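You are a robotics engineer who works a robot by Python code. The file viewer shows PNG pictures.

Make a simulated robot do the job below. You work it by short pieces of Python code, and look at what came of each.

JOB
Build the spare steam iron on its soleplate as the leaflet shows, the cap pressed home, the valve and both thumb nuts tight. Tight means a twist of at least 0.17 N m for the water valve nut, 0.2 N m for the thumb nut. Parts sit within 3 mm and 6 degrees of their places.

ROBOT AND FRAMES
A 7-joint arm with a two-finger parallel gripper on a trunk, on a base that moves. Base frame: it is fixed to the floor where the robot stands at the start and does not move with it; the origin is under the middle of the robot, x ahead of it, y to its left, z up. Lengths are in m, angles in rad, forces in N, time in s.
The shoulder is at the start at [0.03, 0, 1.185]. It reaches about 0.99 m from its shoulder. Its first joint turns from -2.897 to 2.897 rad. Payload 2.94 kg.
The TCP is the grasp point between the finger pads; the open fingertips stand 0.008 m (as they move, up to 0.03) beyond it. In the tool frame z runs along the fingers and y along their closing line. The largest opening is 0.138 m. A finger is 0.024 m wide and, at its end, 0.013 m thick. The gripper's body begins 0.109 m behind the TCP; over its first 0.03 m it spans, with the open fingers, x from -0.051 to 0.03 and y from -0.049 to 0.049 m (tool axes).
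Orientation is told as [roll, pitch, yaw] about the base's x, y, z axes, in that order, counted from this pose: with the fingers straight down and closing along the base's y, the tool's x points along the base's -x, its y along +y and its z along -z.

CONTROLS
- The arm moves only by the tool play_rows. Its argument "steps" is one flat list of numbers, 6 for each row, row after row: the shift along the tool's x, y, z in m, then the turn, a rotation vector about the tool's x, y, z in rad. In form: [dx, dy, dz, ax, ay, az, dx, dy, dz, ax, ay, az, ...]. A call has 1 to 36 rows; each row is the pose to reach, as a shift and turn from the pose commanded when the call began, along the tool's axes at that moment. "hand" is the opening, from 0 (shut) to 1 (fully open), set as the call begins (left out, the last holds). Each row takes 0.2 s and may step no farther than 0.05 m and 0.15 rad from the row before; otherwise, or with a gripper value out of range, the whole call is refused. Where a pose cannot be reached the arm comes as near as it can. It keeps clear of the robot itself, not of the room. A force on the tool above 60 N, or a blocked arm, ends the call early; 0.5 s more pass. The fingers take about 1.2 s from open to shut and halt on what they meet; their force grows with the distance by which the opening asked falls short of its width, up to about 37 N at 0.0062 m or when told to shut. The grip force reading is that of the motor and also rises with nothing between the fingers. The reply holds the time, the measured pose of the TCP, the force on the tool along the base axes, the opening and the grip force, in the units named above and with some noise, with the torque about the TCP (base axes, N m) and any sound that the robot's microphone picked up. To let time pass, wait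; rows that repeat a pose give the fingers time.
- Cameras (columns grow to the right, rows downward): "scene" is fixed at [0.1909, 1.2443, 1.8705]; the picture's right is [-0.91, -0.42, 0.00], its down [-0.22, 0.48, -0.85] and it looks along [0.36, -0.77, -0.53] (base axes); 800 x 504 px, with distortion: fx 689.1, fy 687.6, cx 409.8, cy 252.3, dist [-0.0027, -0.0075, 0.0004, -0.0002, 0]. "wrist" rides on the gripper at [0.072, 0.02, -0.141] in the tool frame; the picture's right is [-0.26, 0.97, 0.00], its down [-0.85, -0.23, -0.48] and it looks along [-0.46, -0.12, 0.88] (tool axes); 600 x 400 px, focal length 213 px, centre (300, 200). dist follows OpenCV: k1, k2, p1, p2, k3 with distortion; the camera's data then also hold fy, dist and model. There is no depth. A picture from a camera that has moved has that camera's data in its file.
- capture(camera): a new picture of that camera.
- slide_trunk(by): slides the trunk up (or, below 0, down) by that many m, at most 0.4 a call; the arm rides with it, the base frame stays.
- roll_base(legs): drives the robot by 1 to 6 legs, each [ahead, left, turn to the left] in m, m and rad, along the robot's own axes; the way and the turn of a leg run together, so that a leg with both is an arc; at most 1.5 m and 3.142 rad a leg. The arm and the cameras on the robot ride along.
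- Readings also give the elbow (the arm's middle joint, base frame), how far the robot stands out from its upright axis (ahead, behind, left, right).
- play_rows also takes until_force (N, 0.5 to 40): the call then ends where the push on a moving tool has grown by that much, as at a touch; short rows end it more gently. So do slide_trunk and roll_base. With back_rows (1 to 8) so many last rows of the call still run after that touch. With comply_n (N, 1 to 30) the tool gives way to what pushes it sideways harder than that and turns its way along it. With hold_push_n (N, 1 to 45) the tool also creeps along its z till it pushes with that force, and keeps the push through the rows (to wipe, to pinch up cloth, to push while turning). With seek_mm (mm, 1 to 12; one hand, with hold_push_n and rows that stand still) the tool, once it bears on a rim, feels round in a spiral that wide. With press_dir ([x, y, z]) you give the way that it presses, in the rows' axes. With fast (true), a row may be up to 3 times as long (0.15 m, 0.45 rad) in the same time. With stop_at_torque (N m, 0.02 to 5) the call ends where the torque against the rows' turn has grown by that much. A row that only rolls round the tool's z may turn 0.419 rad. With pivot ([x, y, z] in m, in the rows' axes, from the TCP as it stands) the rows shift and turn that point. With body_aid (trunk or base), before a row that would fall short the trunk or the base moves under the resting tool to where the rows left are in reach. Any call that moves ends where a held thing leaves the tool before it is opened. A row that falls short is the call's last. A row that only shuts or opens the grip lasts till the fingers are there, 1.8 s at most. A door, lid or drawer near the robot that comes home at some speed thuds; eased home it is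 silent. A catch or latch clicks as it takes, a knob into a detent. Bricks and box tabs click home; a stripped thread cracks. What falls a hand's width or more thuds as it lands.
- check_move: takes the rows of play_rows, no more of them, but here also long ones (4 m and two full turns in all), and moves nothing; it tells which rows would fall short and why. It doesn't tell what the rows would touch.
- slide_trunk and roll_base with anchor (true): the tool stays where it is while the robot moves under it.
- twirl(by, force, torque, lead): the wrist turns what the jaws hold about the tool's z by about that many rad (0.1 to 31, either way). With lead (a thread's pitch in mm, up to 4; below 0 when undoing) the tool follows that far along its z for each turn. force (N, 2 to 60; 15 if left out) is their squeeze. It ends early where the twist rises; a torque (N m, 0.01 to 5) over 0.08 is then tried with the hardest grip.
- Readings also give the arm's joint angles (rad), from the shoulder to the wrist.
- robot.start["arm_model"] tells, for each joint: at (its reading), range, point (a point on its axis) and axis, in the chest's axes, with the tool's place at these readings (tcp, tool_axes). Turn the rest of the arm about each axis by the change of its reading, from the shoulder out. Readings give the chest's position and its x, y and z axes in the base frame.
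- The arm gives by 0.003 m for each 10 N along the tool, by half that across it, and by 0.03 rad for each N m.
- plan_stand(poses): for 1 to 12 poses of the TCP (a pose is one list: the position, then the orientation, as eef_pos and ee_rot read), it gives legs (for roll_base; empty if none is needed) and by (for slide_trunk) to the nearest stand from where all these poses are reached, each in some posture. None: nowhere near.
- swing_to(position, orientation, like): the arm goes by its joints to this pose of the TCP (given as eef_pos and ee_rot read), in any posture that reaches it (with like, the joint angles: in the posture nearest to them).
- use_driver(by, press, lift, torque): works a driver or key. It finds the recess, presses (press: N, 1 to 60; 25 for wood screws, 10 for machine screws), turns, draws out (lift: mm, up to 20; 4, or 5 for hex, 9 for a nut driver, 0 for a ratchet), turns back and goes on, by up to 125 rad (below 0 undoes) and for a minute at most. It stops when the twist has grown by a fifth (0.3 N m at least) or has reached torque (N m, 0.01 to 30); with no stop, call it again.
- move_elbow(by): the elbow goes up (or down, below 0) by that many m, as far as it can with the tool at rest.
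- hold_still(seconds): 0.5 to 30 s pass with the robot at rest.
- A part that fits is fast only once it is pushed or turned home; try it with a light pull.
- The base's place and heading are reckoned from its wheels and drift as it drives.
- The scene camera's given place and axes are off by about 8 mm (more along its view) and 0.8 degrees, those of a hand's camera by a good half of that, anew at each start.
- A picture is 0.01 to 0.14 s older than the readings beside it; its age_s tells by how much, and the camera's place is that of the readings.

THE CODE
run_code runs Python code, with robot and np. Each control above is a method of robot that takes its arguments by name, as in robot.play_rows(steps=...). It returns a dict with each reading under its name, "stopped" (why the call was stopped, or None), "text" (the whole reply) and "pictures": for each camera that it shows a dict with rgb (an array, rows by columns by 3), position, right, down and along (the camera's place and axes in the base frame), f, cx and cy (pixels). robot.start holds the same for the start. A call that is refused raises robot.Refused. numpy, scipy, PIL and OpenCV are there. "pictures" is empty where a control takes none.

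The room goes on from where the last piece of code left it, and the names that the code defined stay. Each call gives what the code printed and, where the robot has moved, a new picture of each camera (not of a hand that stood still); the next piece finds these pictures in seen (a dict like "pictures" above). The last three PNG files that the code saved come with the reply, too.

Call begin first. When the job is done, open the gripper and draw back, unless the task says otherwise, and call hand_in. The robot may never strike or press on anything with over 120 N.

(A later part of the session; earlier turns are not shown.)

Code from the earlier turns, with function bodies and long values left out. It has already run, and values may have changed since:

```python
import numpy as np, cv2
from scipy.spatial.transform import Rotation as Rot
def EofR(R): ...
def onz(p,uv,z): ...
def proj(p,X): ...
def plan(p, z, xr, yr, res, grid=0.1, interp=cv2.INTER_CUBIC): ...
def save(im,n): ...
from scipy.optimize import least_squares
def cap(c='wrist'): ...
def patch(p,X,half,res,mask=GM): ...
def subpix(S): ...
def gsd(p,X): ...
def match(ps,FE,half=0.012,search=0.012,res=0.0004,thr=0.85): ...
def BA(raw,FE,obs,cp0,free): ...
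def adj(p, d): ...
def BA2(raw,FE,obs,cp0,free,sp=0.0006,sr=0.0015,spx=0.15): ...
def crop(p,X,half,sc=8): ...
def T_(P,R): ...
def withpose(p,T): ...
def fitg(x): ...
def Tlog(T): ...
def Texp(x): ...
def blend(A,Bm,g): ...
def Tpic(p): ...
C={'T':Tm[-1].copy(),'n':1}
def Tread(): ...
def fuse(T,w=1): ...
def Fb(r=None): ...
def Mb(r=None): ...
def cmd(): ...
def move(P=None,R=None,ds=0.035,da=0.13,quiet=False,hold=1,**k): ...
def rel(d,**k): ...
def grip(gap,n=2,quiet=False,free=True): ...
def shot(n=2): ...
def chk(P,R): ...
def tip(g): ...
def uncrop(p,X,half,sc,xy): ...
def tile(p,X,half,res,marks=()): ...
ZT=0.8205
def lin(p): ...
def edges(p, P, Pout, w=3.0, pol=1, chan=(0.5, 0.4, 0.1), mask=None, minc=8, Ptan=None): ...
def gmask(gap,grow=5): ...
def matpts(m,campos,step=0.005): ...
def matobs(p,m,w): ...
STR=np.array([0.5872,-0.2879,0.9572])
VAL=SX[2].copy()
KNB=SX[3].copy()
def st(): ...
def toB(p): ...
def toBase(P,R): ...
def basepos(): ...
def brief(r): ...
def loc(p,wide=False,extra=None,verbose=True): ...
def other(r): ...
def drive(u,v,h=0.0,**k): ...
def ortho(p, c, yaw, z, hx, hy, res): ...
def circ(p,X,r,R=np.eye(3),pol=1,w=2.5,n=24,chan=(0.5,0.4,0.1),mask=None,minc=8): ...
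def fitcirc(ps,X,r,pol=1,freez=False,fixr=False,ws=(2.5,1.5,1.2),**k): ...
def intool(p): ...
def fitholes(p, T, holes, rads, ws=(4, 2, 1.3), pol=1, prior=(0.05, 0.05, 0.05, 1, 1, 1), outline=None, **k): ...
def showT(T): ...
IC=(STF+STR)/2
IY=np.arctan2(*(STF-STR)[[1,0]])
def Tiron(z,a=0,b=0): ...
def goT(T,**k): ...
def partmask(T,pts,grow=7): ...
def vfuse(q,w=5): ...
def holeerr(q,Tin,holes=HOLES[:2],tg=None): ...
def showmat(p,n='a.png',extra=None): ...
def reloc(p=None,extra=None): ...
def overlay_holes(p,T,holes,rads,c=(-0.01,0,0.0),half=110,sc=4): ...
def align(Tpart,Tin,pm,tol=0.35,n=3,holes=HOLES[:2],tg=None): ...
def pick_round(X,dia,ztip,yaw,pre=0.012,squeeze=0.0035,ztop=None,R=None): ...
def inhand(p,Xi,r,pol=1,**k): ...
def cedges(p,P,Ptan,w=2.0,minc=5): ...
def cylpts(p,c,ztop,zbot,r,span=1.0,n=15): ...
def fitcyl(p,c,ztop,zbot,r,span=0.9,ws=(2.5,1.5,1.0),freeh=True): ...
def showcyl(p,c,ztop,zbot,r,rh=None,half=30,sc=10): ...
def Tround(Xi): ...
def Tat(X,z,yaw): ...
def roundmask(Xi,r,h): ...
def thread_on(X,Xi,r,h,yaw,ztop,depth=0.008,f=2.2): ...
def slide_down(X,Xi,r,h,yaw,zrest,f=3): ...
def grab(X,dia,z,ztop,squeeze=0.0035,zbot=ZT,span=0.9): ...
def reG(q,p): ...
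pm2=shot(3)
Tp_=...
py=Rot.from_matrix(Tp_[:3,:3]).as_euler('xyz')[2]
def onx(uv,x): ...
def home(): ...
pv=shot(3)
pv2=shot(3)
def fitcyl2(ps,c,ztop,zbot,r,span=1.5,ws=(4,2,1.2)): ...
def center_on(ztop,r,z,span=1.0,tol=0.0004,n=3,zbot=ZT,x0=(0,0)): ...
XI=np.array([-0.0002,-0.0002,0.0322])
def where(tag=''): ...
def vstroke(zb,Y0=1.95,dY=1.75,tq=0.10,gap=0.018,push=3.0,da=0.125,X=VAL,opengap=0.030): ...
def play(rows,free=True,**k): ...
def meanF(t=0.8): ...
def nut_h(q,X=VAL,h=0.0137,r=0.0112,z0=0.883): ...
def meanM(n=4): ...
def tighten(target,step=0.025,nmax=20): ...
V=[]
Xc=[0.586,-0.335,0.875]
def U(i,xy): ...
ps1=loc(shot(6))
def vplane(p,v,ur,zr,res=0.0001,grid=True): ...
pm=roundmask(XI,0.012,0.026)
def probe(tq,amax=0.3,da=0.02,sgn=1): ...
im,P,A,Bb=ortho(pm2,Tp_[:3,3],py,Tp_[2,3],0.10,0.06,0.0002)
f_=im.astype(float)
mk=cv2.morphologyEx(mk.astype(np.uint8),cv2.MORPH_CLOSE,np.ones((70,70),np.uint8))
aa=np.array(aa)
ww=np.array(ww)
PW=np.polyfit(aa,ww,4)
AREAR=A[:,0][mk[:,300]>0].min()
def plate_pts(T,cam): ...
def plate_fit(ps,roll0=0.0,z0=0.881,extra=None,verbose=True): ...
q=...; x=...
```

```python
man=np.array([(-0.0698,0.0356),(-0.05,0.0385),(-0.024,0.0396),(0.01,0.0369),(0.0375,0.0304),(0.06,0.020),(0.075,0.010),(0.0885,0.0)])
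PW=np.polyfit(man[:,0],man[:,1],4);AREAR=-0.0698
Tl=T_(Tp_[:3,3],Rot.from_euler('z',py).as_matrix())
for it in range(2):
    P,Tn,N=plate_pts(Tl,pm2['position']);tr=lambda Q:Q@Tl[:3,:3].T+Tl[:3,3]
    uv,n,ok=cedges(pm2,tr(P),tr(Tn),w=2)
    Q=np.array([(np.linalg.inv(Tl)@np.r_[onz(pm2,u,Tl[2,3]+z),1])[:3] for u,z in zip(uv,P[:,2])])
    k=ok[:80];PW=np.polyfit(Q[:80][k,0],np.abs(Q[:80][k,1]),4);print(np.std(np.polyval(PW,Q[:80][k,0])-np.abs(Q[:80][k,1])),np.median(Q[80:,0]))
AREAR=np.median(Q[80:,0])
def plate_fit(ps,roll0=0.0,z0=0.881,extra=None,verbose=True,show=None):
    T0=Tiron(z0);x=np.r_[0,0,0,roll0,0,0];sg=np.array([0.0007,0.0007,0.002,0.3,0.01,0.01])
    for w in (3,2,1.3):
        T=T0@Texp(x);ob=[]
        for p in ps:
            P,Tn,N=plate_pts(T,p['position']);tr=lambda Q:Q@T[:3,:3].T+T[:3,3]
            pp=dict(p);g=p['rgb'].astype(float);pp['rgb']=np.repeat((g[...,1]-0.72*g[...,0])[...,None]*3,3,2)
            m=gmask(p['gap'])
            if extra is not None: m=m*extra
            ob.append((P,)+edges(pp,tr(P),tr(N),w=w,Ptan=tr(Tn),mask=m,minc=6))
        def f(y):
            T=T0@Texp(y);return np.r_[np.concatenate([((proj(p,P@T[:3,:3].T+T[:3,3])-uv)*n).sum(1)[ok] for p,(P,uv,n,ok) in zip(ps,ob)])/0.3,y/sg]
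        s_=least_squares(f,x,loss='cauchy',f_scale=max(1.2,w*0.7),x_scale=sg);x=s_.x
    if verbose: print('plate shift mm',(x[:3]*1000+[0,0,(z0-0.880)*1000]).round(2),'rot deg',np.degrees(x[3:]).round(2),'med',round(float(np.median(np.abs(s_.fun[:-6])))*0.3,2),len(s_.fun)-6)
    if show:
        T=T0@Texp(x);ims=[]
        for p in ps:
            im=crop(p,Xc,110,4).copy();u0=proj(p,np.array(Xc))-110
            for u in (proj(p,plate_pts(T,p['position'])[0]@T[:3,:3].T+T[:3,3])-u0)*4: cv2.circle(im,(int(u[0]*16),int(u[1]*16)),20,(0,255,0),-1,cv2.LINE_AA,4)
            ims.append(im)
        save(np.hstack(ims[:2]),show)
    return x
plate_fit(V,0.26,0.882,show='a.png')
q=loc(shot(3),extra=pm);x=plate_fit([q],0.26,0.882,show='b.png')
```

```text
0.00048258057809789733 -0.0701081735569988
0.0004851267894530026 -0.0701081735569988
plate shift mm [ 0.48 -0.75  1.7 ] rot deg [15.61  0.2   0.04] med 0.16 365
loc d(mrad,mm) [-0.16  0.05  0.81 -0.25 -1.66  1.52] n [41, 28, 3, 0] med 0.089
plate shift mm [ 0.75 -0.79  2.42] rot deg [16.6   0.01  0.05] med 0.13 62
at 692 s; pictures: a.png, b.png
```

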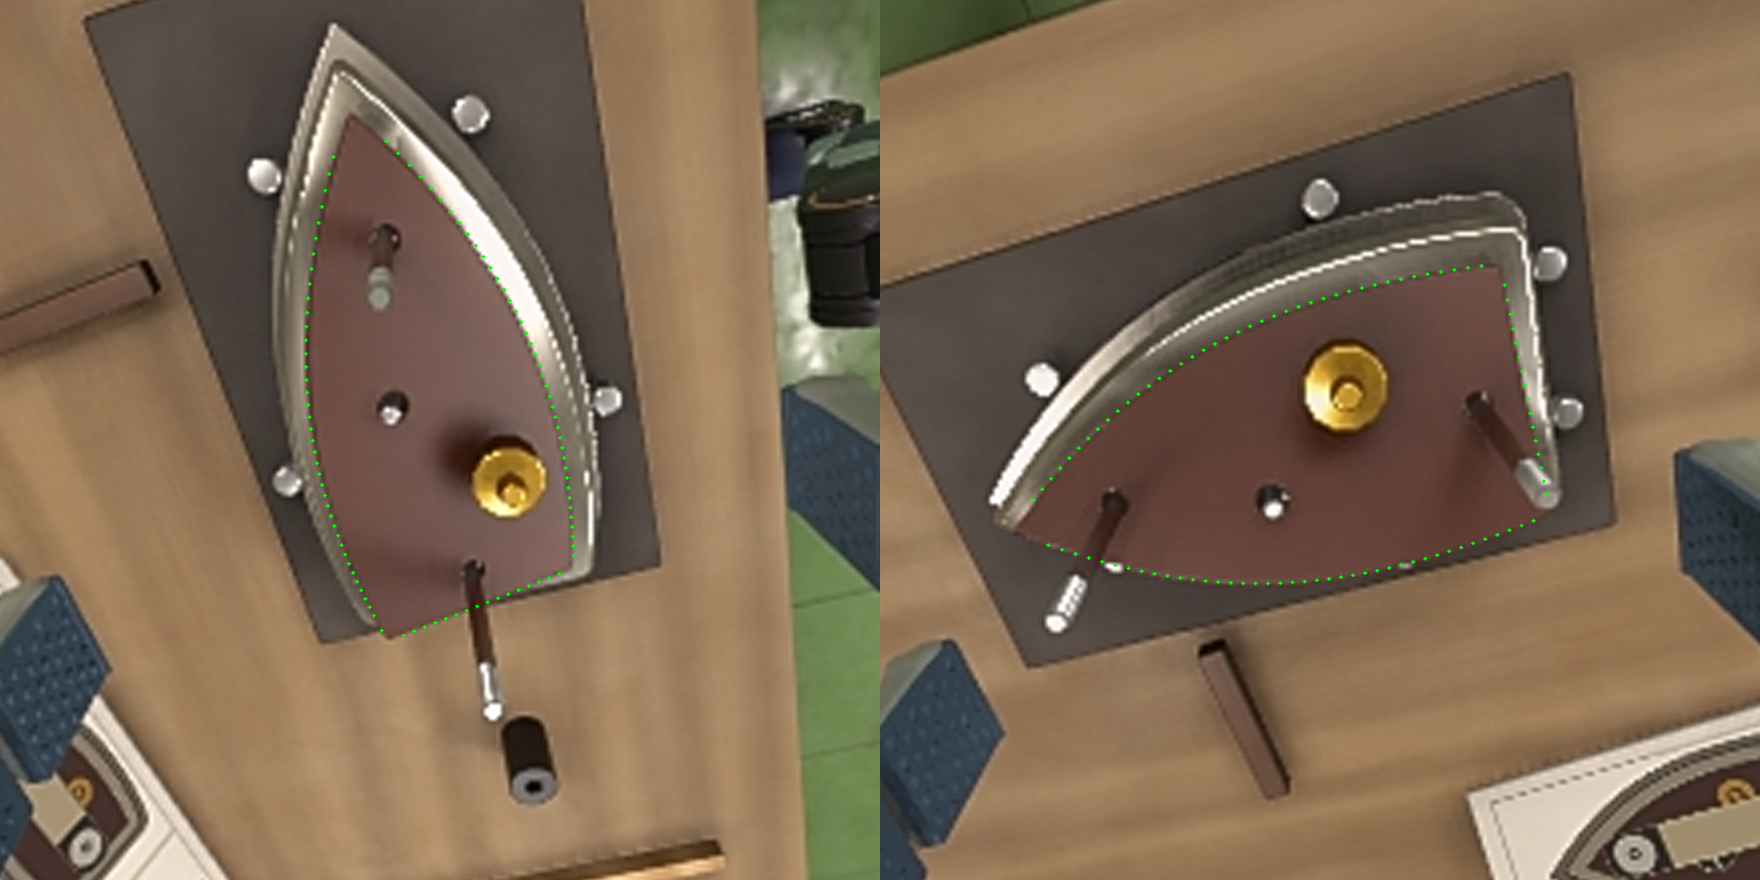

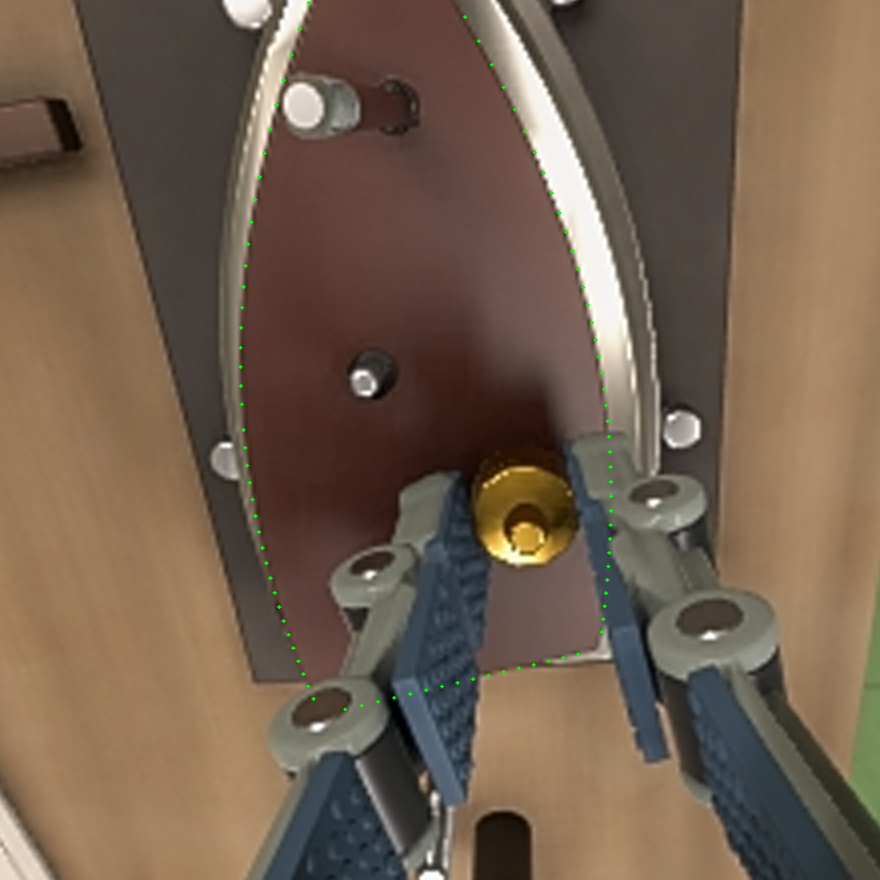

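```python
def regrip(Y,z=0.918,gap=0.012,X=VAL,opengap=0.030):
    grip(opengap,n=2,quiet=True)
    q=loc(shot(2),extra=pm,verbose=False);C['T']=T_(q['tcp'],q['R']);C['n']=4
    r=move([X[0],X[1],z],[0,0,Y],da=0.12,until_force=4,quiet=True,free=False)
    if r['stopped']: raise Exception('touch')
    q=loc(shot(2),extra=pm,verbose=False);e=q['tcp']-[X[0],X[1],z]
    if np.abs(e[:2]).max()>0.0007:
        vfuse(q,6);move([X[0],X[1],z],[0,0,Y],quiet=True,free=False)
    grip(gap,n=3,quiet=True)
ang=-0.59  # from the deepest point
regrip(0.2)
for i in range(4):
    r,d=probe(0.5,amax=0.45,da=0.05,sgn=-1);ang+=d
    q=loc(shot(3),extra=pm,verbose=False);print('ANGLE',round(ang,2),'nut',nut_h(q));x=plate_fit([q],x[3],0.880+x[3]*0.007)
    for tq in (0.05,0.07):
        r,d=probe(tq,amax=0.06);ang+=d
        if not r['stopped']: break
```

```text
tq 0.5 turned -0.449 M [ 0.02 -0.   -0.06] F [-1.7 -2.1 -0.5] gap 0.023 
ANGLE -1.04 nut 0.8831
plate shift mm [ 0.95 -0.45  0.83] rot deg [20.25  0.09  0.55] med 0.2 52
tq 0.05 turned 0.009 M [ 0.02 -0.   -0.04] F [ 0.8 -0.2  0.3] gap 0.023 stopped in row 3: the torque grew by the amount as
tq 0.07 turned 0.052 M [ 0.03 -0.01  0.01] F [-0.1 -0.2  0.3] gap 0.023 
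tq 0.5 turned -0.443 M [ 0.    0.   -0.05] F [ 0.4 -0.2  0. ] gap 0.023 
ANGLE -1.42 nut 0.8822
plate shift mm [ 0.88 -0.58  1.82] rot deg [17.63  0.12  0.43] med 0.18 50
tq 0.05 turned 0.039 M [ 0.03 -0.01 -0.01] F [-0.2 -0.2 -0.4] gap 0.023 stopped in row 3: the torque grew by the amount as
tq 0.07 turned 0.053 M [-0.02  0.01  0.07] F [-0.5 -0.1  0.9] gap 0.023 
tq 0.5 turned -0.443 M [-0.    0.01 -0.02] F [ 0.1  0.3 -0.4] gap 0.023 
ANGLE -1.77 nut 0.8816
plate shift mm [-0.3  -0.59  1.85] rot deg [14.71 -0.03 -0.23] med 0.16 52
tq 0.05 turned 0.057 M [-0.03 -0.    0.02] F [ 1.   0.1 -0.7] gap 0.023 
tq 0.5 turned -0.447 M [ 0.   -0.01 -0.04] F [-0.1 -0.1  0.3] gap 0.023 
ANGLE -2.16 nut 0.8812
plate shift mm [ 0.23 -0.63  2.25] rot deg [15.77  0.11  0.05] med 0.12 62
tq 0.05 turned 0.053 M [0.03 0.03 0.04] F [-0.7  0.6  0.8] gap 0.023
at 712 s; pictures: scene, wrist
```

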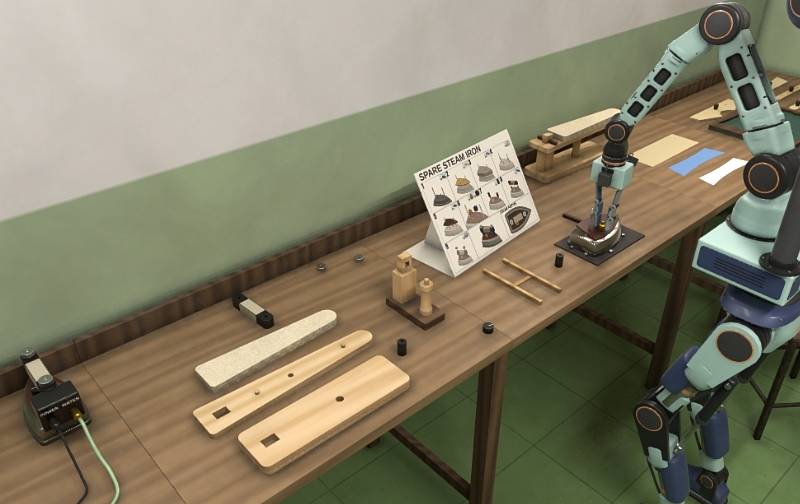

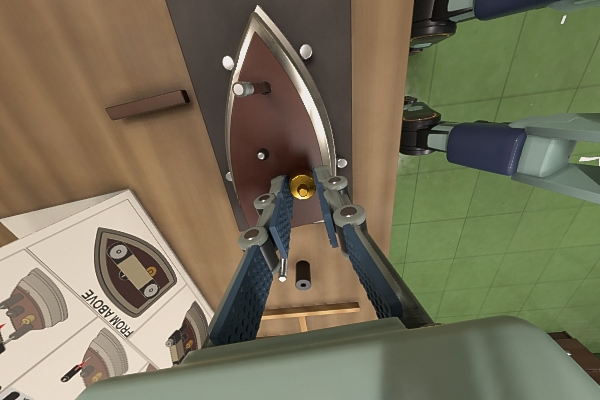

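```python
for k in range(2):
    regrip(0.2)
    for a_ in (0.9,0.85):
        r,d=probe(0.5,amax=a_,da=0.05,sgn=-1);ang+=d
        q=loc(shot(3),extra=pm,verbose=False);print('ANGLE',round(ang,2),'nut',nut_h(q))
        xs=[plate_fit([q],r0,0.880+r0*0.007,verbose=False) for r0 in (x[3],)]
        x=plate_fit([q],xs[0][3],0.880+xs[0][3]*0.007,show='a.png')
    if x[3]<0.04: break
sc_=cap('scene');save(cv2.resize(sc_['rgb'][180:270,555:645],(840,840),interpolation=cv2.INTER_CUBIC),'b.png')
```

```text
tq 0.5 turned -0.903 M [-0.01 -0.03 -0.01] F [-0.7 -0.1 -0.6] gap 0.0227 
ANGLE -3.01 nut 0.8824
plate shift mm [ 0.2  -0.82  3.97] rot deg [8.84 0.07 0.25] med 0.15 52
tq 0.5 turned -0.849 M [-0.02 -0.01 -0.02] F [0.  1.4 1.4] gap 0.0227 
ANGLE -3.86 nut 0.8819
plate shift mm [ 0.87  0.25 -0.77] rot deg [ 6.71  2.44 -0.27] med 0.1 66
tq 0.5 turned -0.899 M [-0.04  0.02 -0.06] F [ 0.7  0.1 -0.1] gap 0.0228 
ANGLE -4.76 nut 0.8823
plate shift mm [ 0.13 -0.27  1.28] rot deg [8.17 0.08 0.21] med 0.14 54
tq 0.5 turned -0.846 M [ 0.03  0.   -0.03] F [-0.5  1.2  0.5] gap 0.0228 
ANGLE -5.61 nut 0.8819
plate shift mm [ 0.79  0.13 -0.61] rot deg [ 4.78  2.47 -0.05] med 0.11 67
at 739 s; pictures: scene, wrist, a.png, b.png
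```

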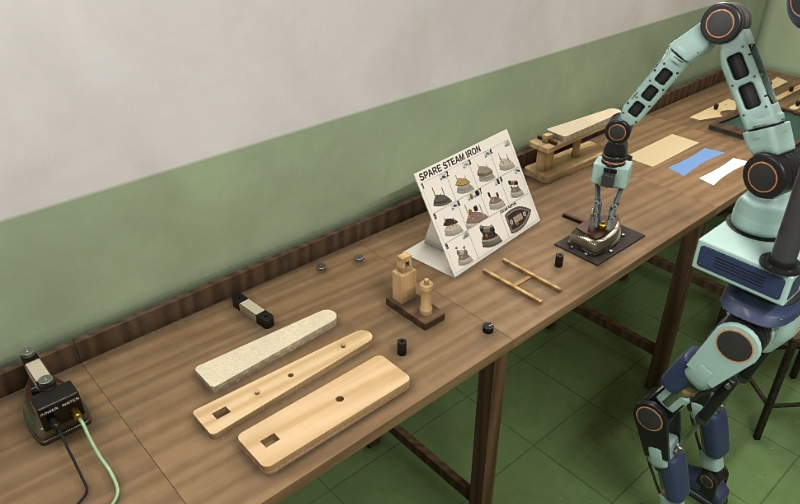

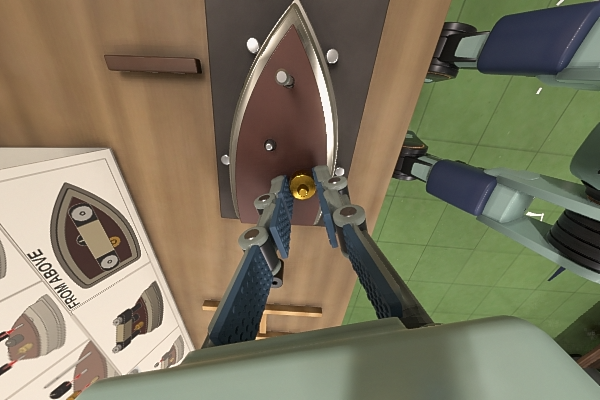

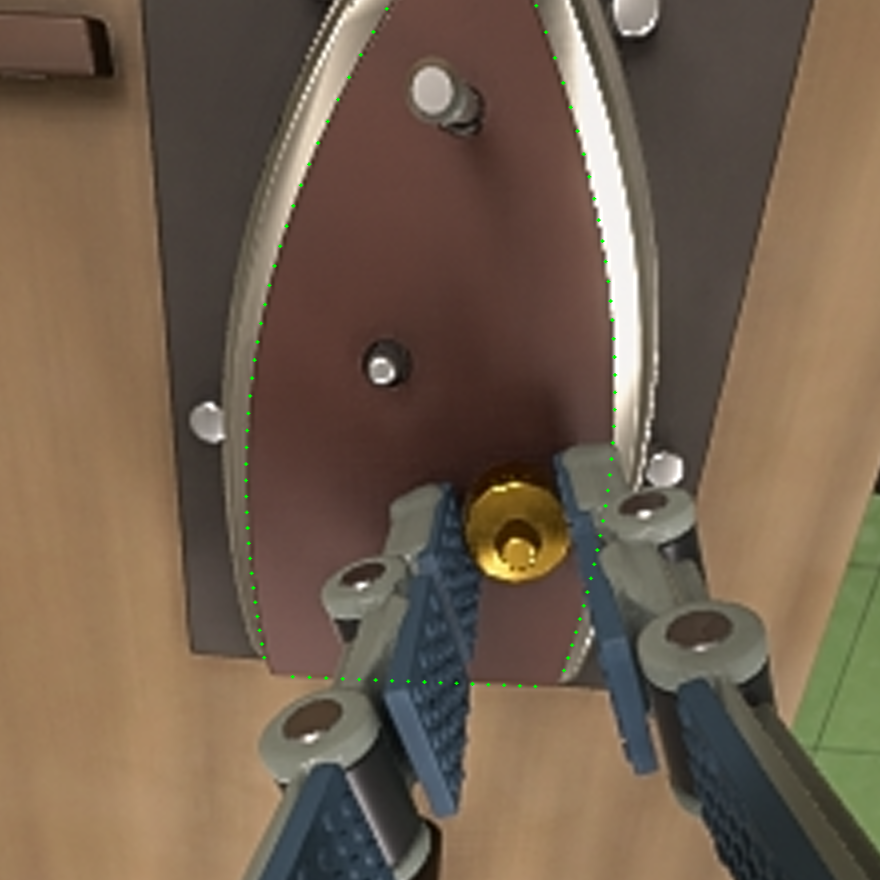

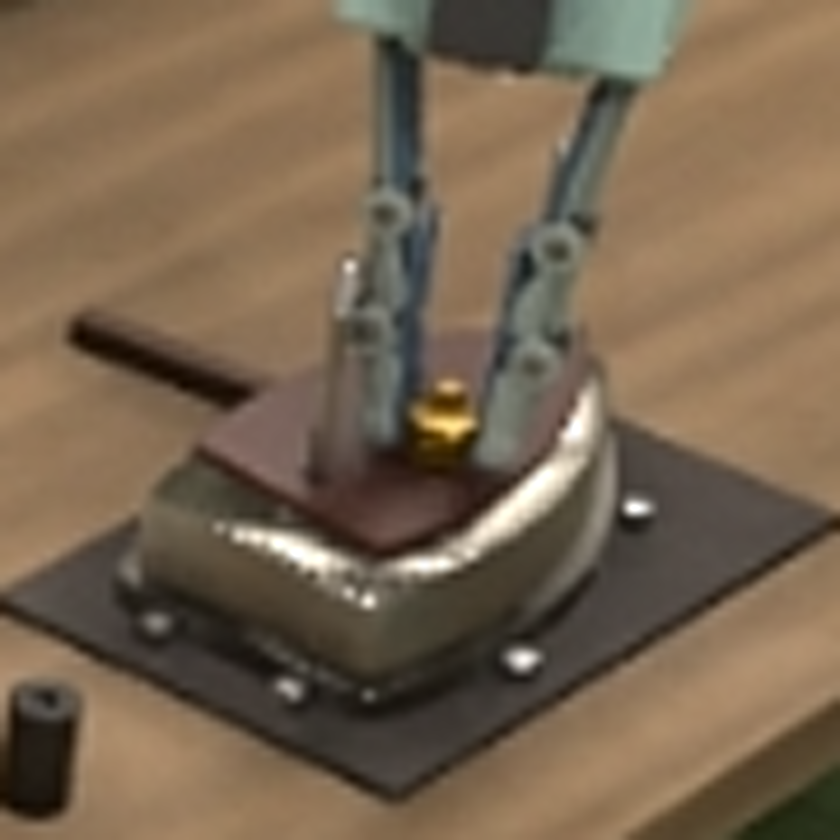

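```python
regrip(0.2)
r,d=probe(0.5,amax=1.75,da=0.06,sgn=-1);ang+=d;print(ang)
grip(0.031,n=2,quiet=True)
move([VAL[0],VAL[1],0.93],[0,0,1.57],ds=0.008,quiet=True)
move([VAL[0],VAL[1],1.0],ds=0.012,quiet=True)
grip(0.1382,n=1,quiet=True)
V=[]
for P,e_ in [([0.59,-0.36,1.0],[0,0,1.57]),([0.585,-0.34,0.99],[0,0,0]),([0.59,-0.29,0.99],[0,0,-1.57])]:
    move(P,e_,quiet=True,hold=2);q=loc(shot(3),verbose=False);vfuse(q);V.append(q)
x=plate_fit(V,0.0,0.880,show='a.png')
def sideview(n='b.png',v=None):
    move([0.582,-0.22,1.0],[0,0,-1.57],quiet=True)
    move([0.582,-0.22,0.94],[0,-1.0,-1.57],quiet=True,ds=0.015,da=0.08)
    move([0.582,-0.285,0.90],ds=0.006,until_force=3,quiet=True)
    p=loc(shot(6),verbose=False)
    save(vplane(p,VAL[1] if v is None else v,(0.525,0.645),(0.84,0.915)),n)
    move([0.582,-0.21,0.95],ds=0.012,quiet=True)
    move([0.58,-0.20,1.03],[0,0,-1.57],ds=0.02,da=0.1,quiet=True)
    return p
ps2=sideview()
```

```text
tq 0.5 turned -1.736 M [-0.03  0.02 -0.04] F [0.4 1.4 2.6] gap 0.0227 
-7.342
plate shift mm [-0.71  0.5   0.3 ] rot deg [-0.34  1.02 -0.05] med 0.19 279
at 775 s; pictures: scene, wrist, a.png, b.png
```

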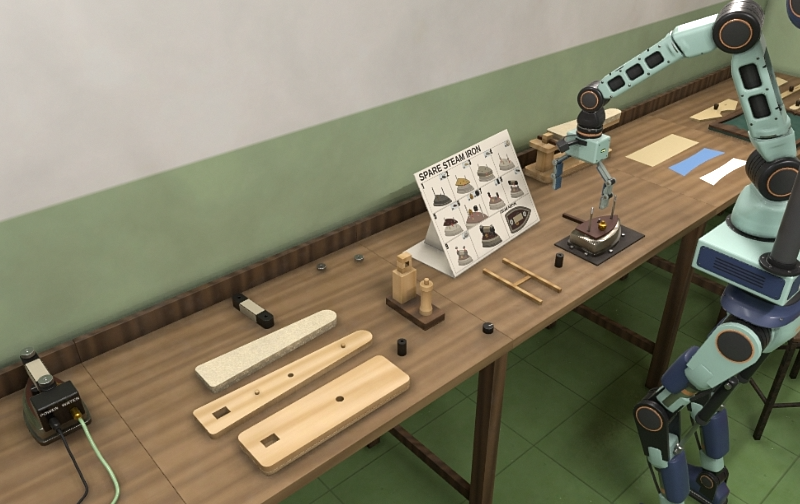

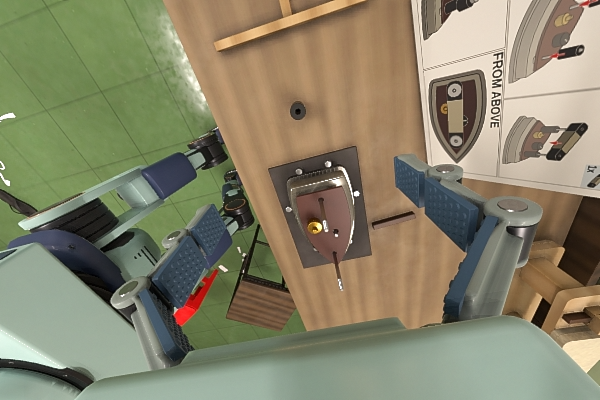

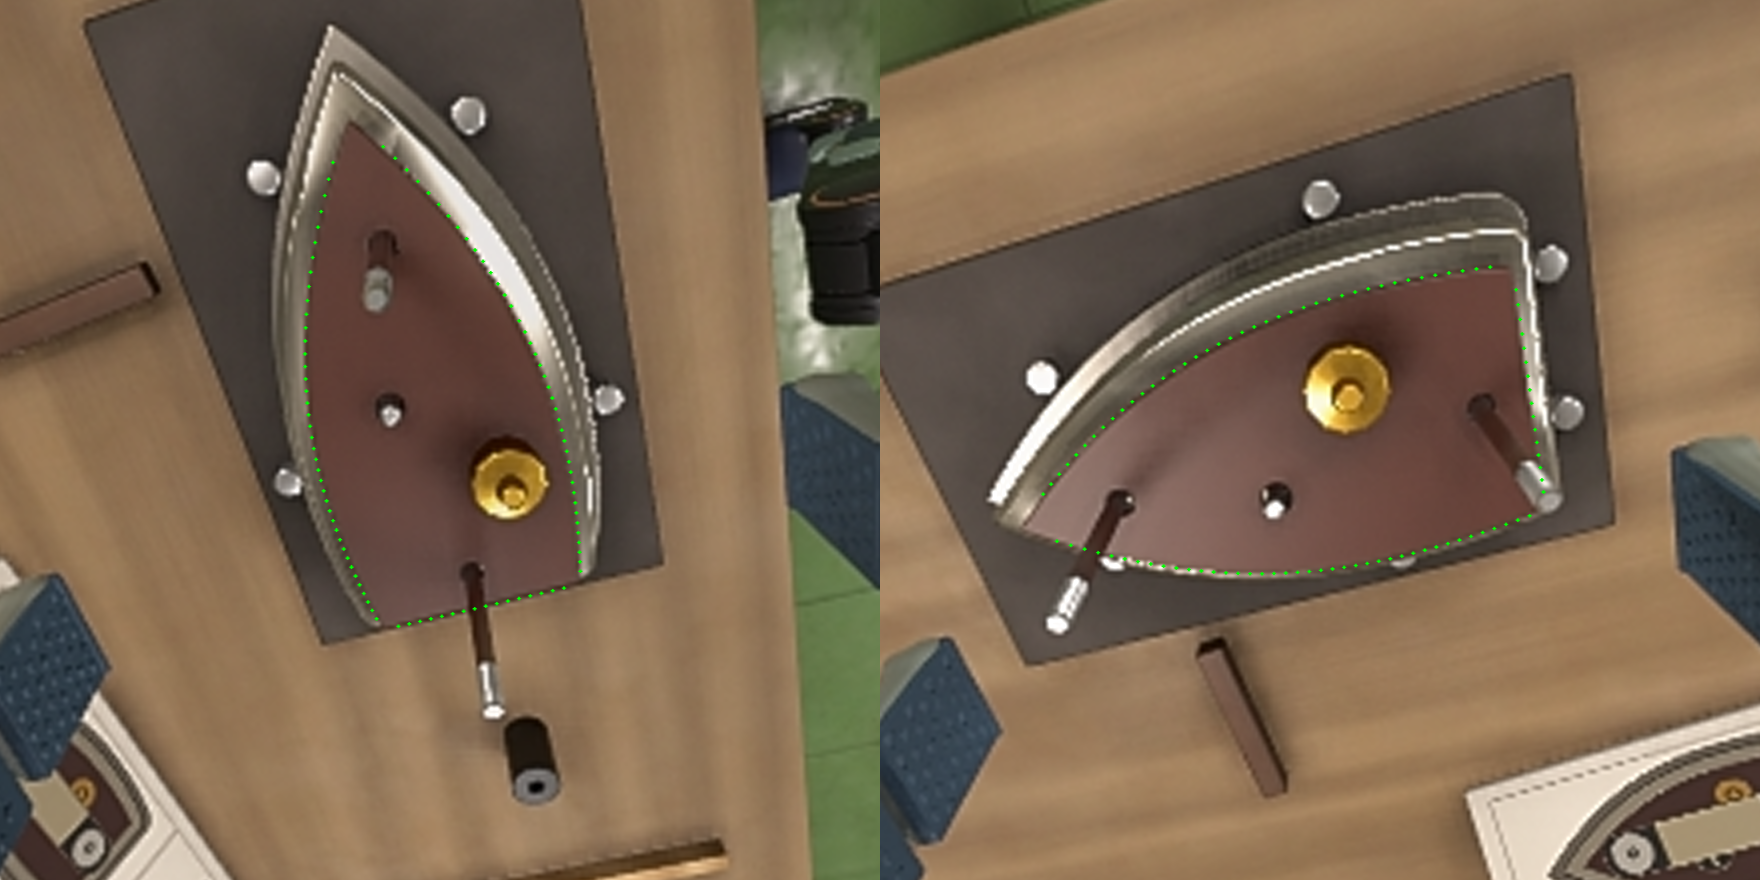

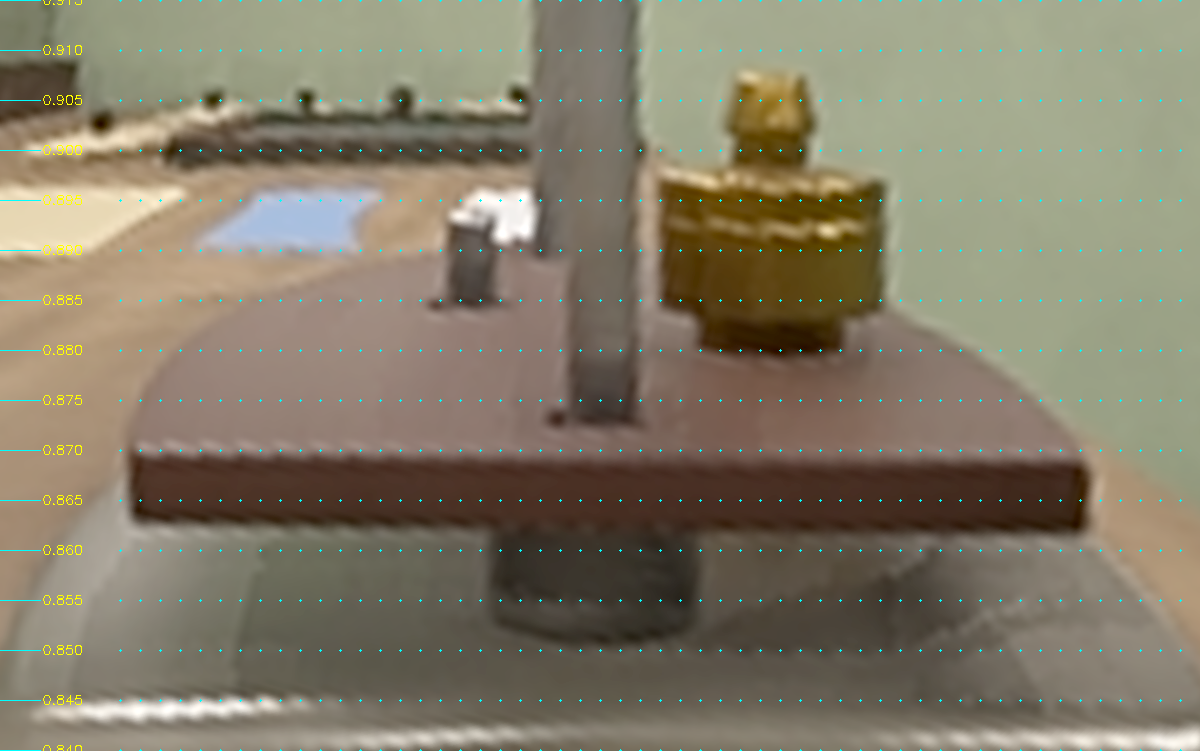

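```python
print(ps2['position'])
save(np.vstack([vplane(ps2,IC[1]+0.0701,(0.525,0.645),(0.86,0.895)),vplane(ps2,STR[1],(0.525,0.645),(0.86,0.895)),vplane(ps2,KNB[1],(0.525,0.645),(0.87,0.905))]),'a.png')
print(basepos())
print(chk([0.53,0.19,0.86],[0,0,0]))
move([0.52,0.05,1.02],[0,0,0],quiet=True)
grip(0.06,n=1,quiet=True)
move([0.50,0.17,0.95],[0,0,0],hold=2)
pk1=shot(3)
save(plan(pk1,0.837,(0.45,0.65),(0.1,0.3),0.00025,grid=0.02),'b.png')
```

```text
[ 0.5982 -0.1283  0.9118]
[ 0.148  -0.3671  1.1877  0.0013]
every row is in reach
t 781.4 pos [0.5011 0.1699 0.9488] rot [-0.004  0.001 -0.   ] F [ 0.2  0.4 -0.4] M [ 0.03 -0.02 -0.02] gap 0.0595 gf 0.0 stop
at 781 s; pictures: scene, wrist, a.png, b.png
```

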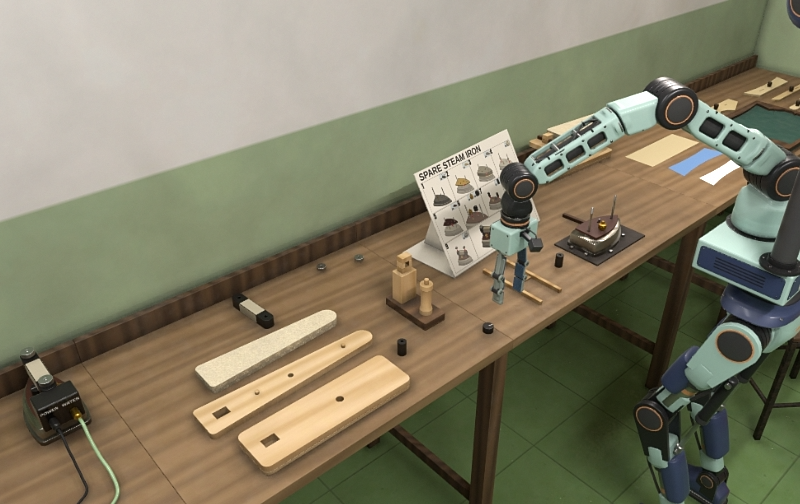

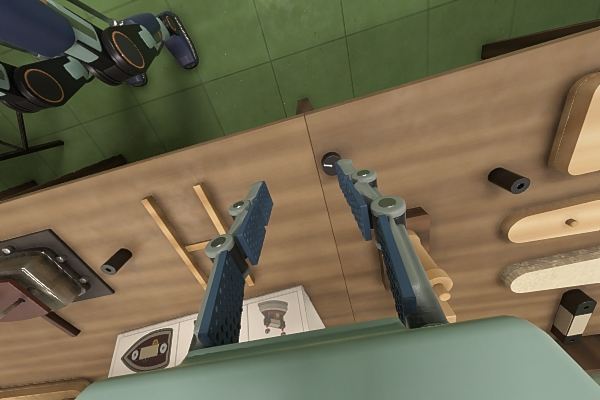

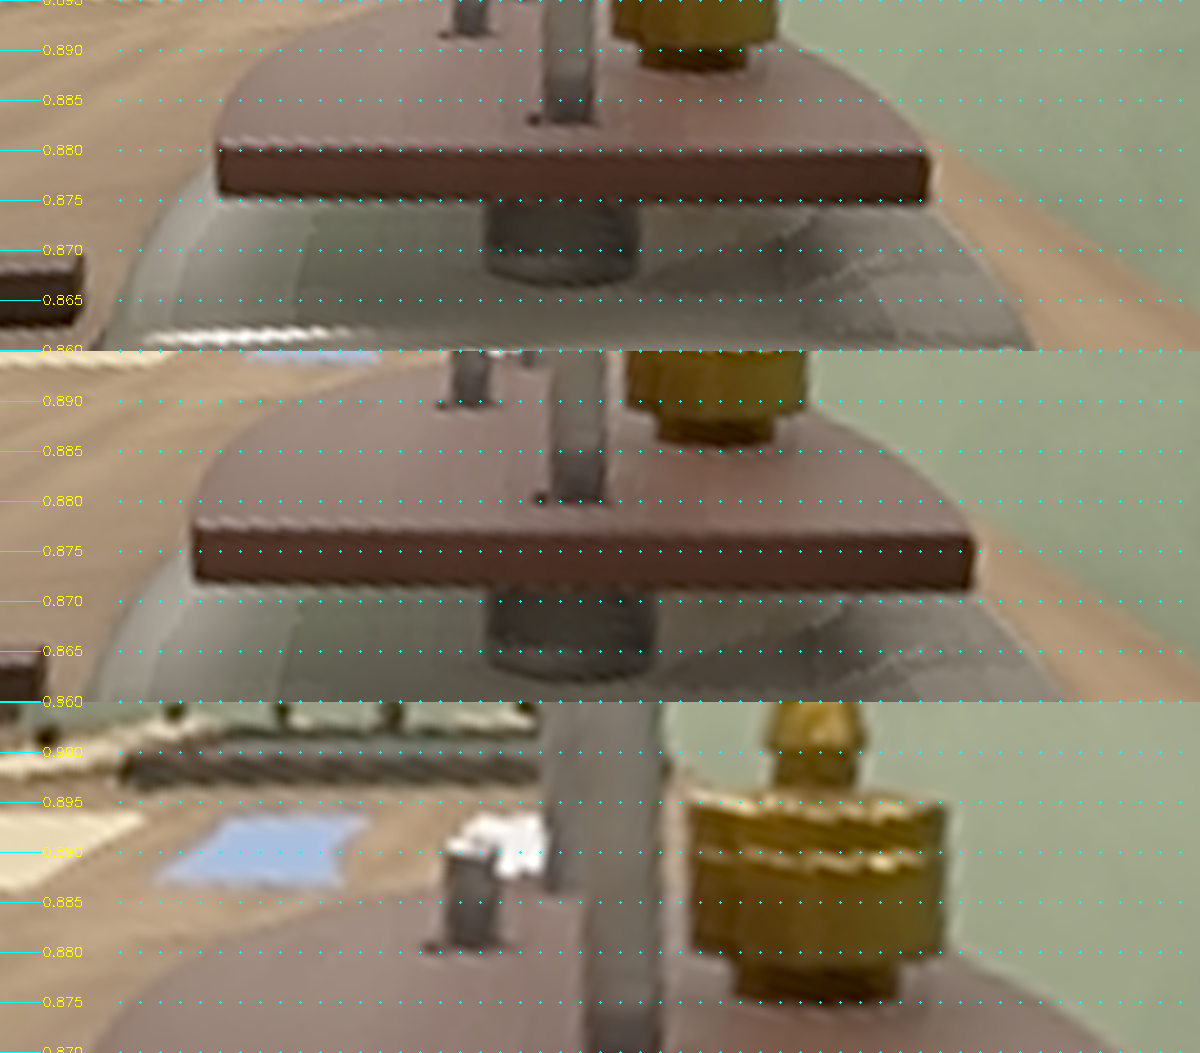

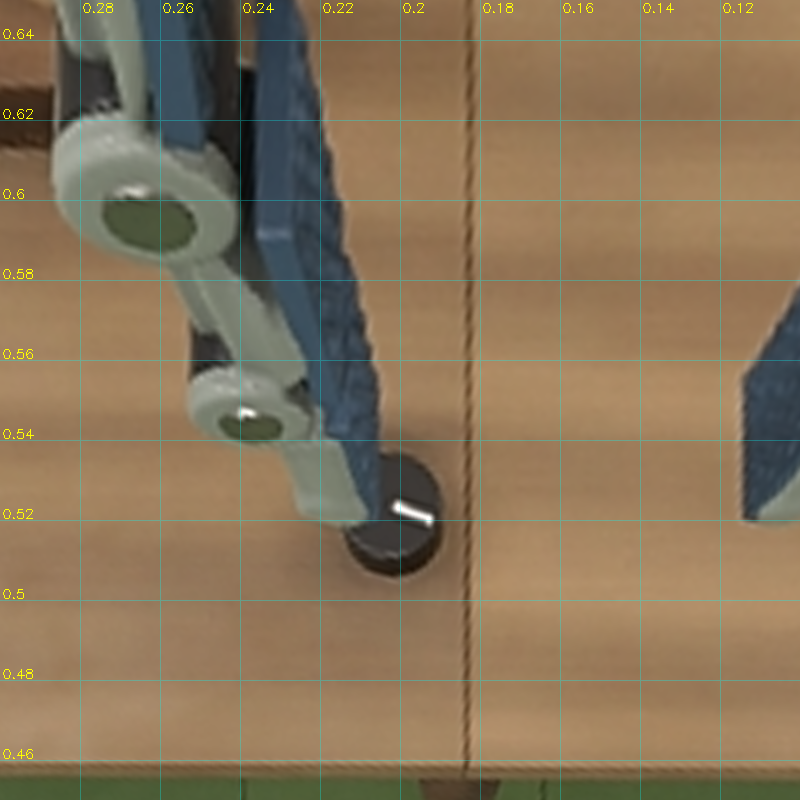

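```python
move([0.56,0.195,0.90],[0,0,0],hold=2,quiet=True);pk2=shot(4)
move([0.523,0.202,0.885],[0,0,0],hold=2,quiet=True);pk3=shot(4)
o=fitcyl2([pk2,pk3],[0.523,0.202],0.837,ZT,0.013);print(o);KX=o[0]
def markang(p,X,r=0.0125):
    im,P,A,Bb=ortho(p,X,0,X[2],0.016,0.016,0.0001);g=im.astype(float).mean(2)
    m=(np.hypot(A,Bb)<r-0.001);bg=np.median(g[m]);w=np.clip(g-bg-0.35*(g[m].max()-bg),0,None)*m
    c=np.array([(w*A).sum(),(w*Bb).sum()])/w.sum();d=np.stack([A-c[0],Bb-c[1]],-1)
    cov=np.einsum('ij,ijk,ijl->kl',w,d,d);v=np.linalg.eigh(cov)[1][:,1];v*=np.sign(v@c)
    return np.degrees(np.arctan2(c[1],c[0])).round(1),np.degrees(np.arctan2(v[1],v[0])).round(1),(np.linalg.norm(c)*1000).round(1)
for p in (pk2,pk3): print(markang(p,KX[:3]))
save(np.hstack([tile(p,KX[:3],0.025,0.0001,[(0,0,KX[3],(255,0,0))]) for p in (pk2,pk3)]+[showcyl(pk3,KX,KX[2],ZT,KX[3],half=25,sc=10.02)]),'a.png')
```

```text
(array([0.524 , 0.2028, 0.8352, 0.0133]), 0.09, 60)
(np.float64(-109.0), np.float64(-110.1), np.float64(6.7))
(np.float64(-107.1), np.float64(-108.3), np.float64(6.1))
at 783 s; pictures: scene, wrist, a.png
```

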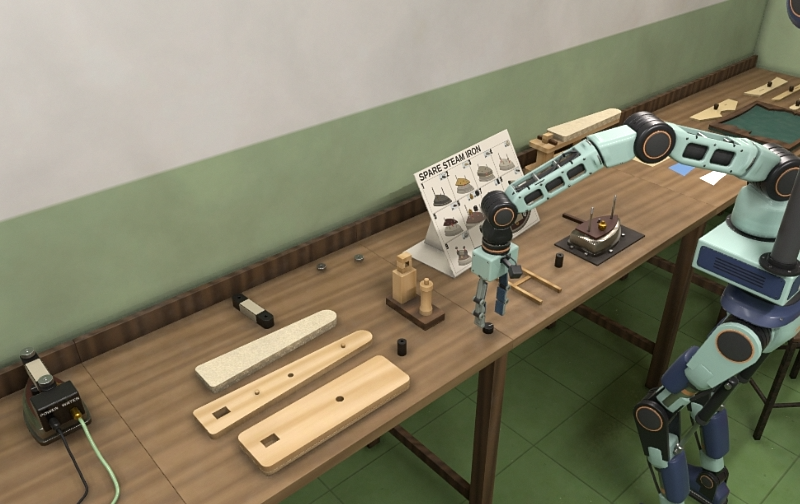

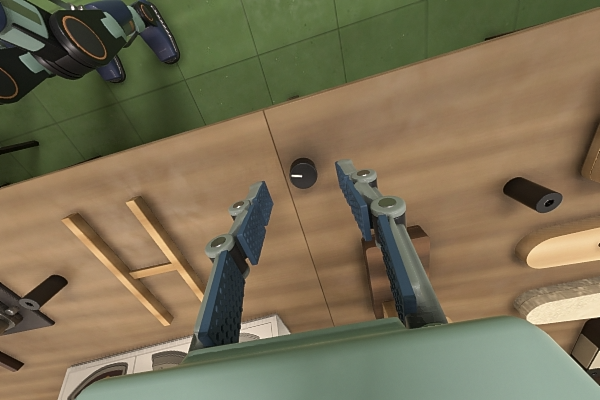

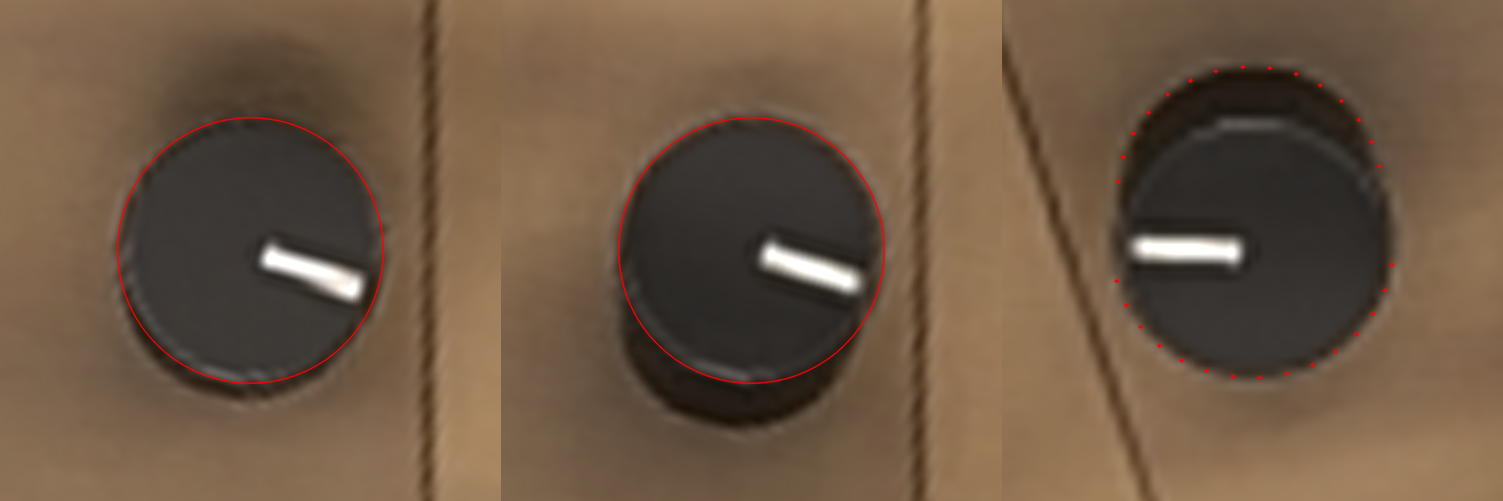

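```python
KH=0.8358
z=ZT+0.003+tip(0.0265)
grip(0.039,n=2,quiet=True)
move([KX[0],KX[1],0.872],[0,0,0.1],ds=0.01,quiet=True)
r=move([KX[0],KX[1],z],ds=0.003,until_force=3)
o,pb=center_on(KH,0.0132,z,span=1.1,tol=0.0006,n=2)
grip(0.018,n=4)
pb=shot(3);zt=0.5*(pb['tcp'][2]+cmd()[0][2])
o=fitcyl(intool(pb),[0,0],zt-KH,zt-ZT,0.0132);print(o,zt)
rel([0,0,0.04],ds=0.006,hold=2)
pc=shot(4);o=fitcyl(intool(pc),o[0],zt-KH,zt-ZT,0.0132);print(o)
XI=np.array([o[0][0],o[0][1],zt-ZT]);print(XI)
Tt=T_(pc['tcp'],pc['R']);Xt=(Tt@np.r_[XI[:2],zt-KH,1])[:3];ma=markang(pc,Xt);print(ma,np.degrees(EofR(pc['R'])[2]))
MREL=np.radians((ma[0]+ma[1])/2)-EofR(pc['R'])[2];KY=IY+np.pi/2-MREL;print('place yaw',KY)
save(np.hstack([showcyl(intool(x),o[0],zt-KH,zt-ZT,0.0132,half=30,sc=12) for x in (pb,pc)]),'a.png')
pm=roundmask(XI,0.0135,0.017);Tin=Tround(XI);Ti=np.linalg.inv(Tin)
move([0.53,0.12,1.03],quiet=True)
move([0.58,-0.30,1.03],[0,0,1.0],quiet=True)
q=loc(shot(2),extra=pm);vfuse(q)
goT(Tat(KNB,0.985,KY)@Ti,quiet=True)
q=loc(shot(2),extra=pm);vfuse(q)
```

```text
t 787.0 pos [0.5247 0.2025 0.8541] rot [ 0.001 -0.001  0.095] F [-0.3  0.4 -0.1] M [-0.01  0.03  0.05] gap 0.039 gf 0.1 stop 
offset (array([0.0005, 0.0001, 0.0001]), 0.043, 30) 0.8539
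t 788.4 pos [0.5248 0.2025 0.8539] rot [ 0.001 -0.001  0.095] F [-0.1  0.2  0.3] M [ 0.04  0.02 -0.01] gap 0.0264 gf 36.1 stop 
(array([ 0.0004, -0.0001,  0.0001]), 0.05, 30) 0.8538061833850432
t 790.3 pos [0.5242 0.2026 0.8954] rot [ 0.001 -0.001  0.095] F [-0.8  0.4  0.5] M [-0.01 -0.    0.02] gap 0.0264 gf 36.3 stop 
(array([ 0.0004, -0.0001,  0.0002]), 0.051, 30)
[ 0.0004 -0.0001  0.0333]
(np.float64(-107.2), np.float64(-109.8), np.float64(5.9)) 5.447977430285504
place yaw 1.9825174635249703
loc d(mrad,mm) [-0.1   0.26 -1.09 -0.73 -0.21  0.  ] n [31, 42, 7, 24] med 0.038
loc d(mrad,mm) [-0.23  0.18  0.1  -0.27 -0.87  0.7 ] n [36, 29, 1, 26] med 0.106
at 797 s; pictures: scene, wrist, a.png
```

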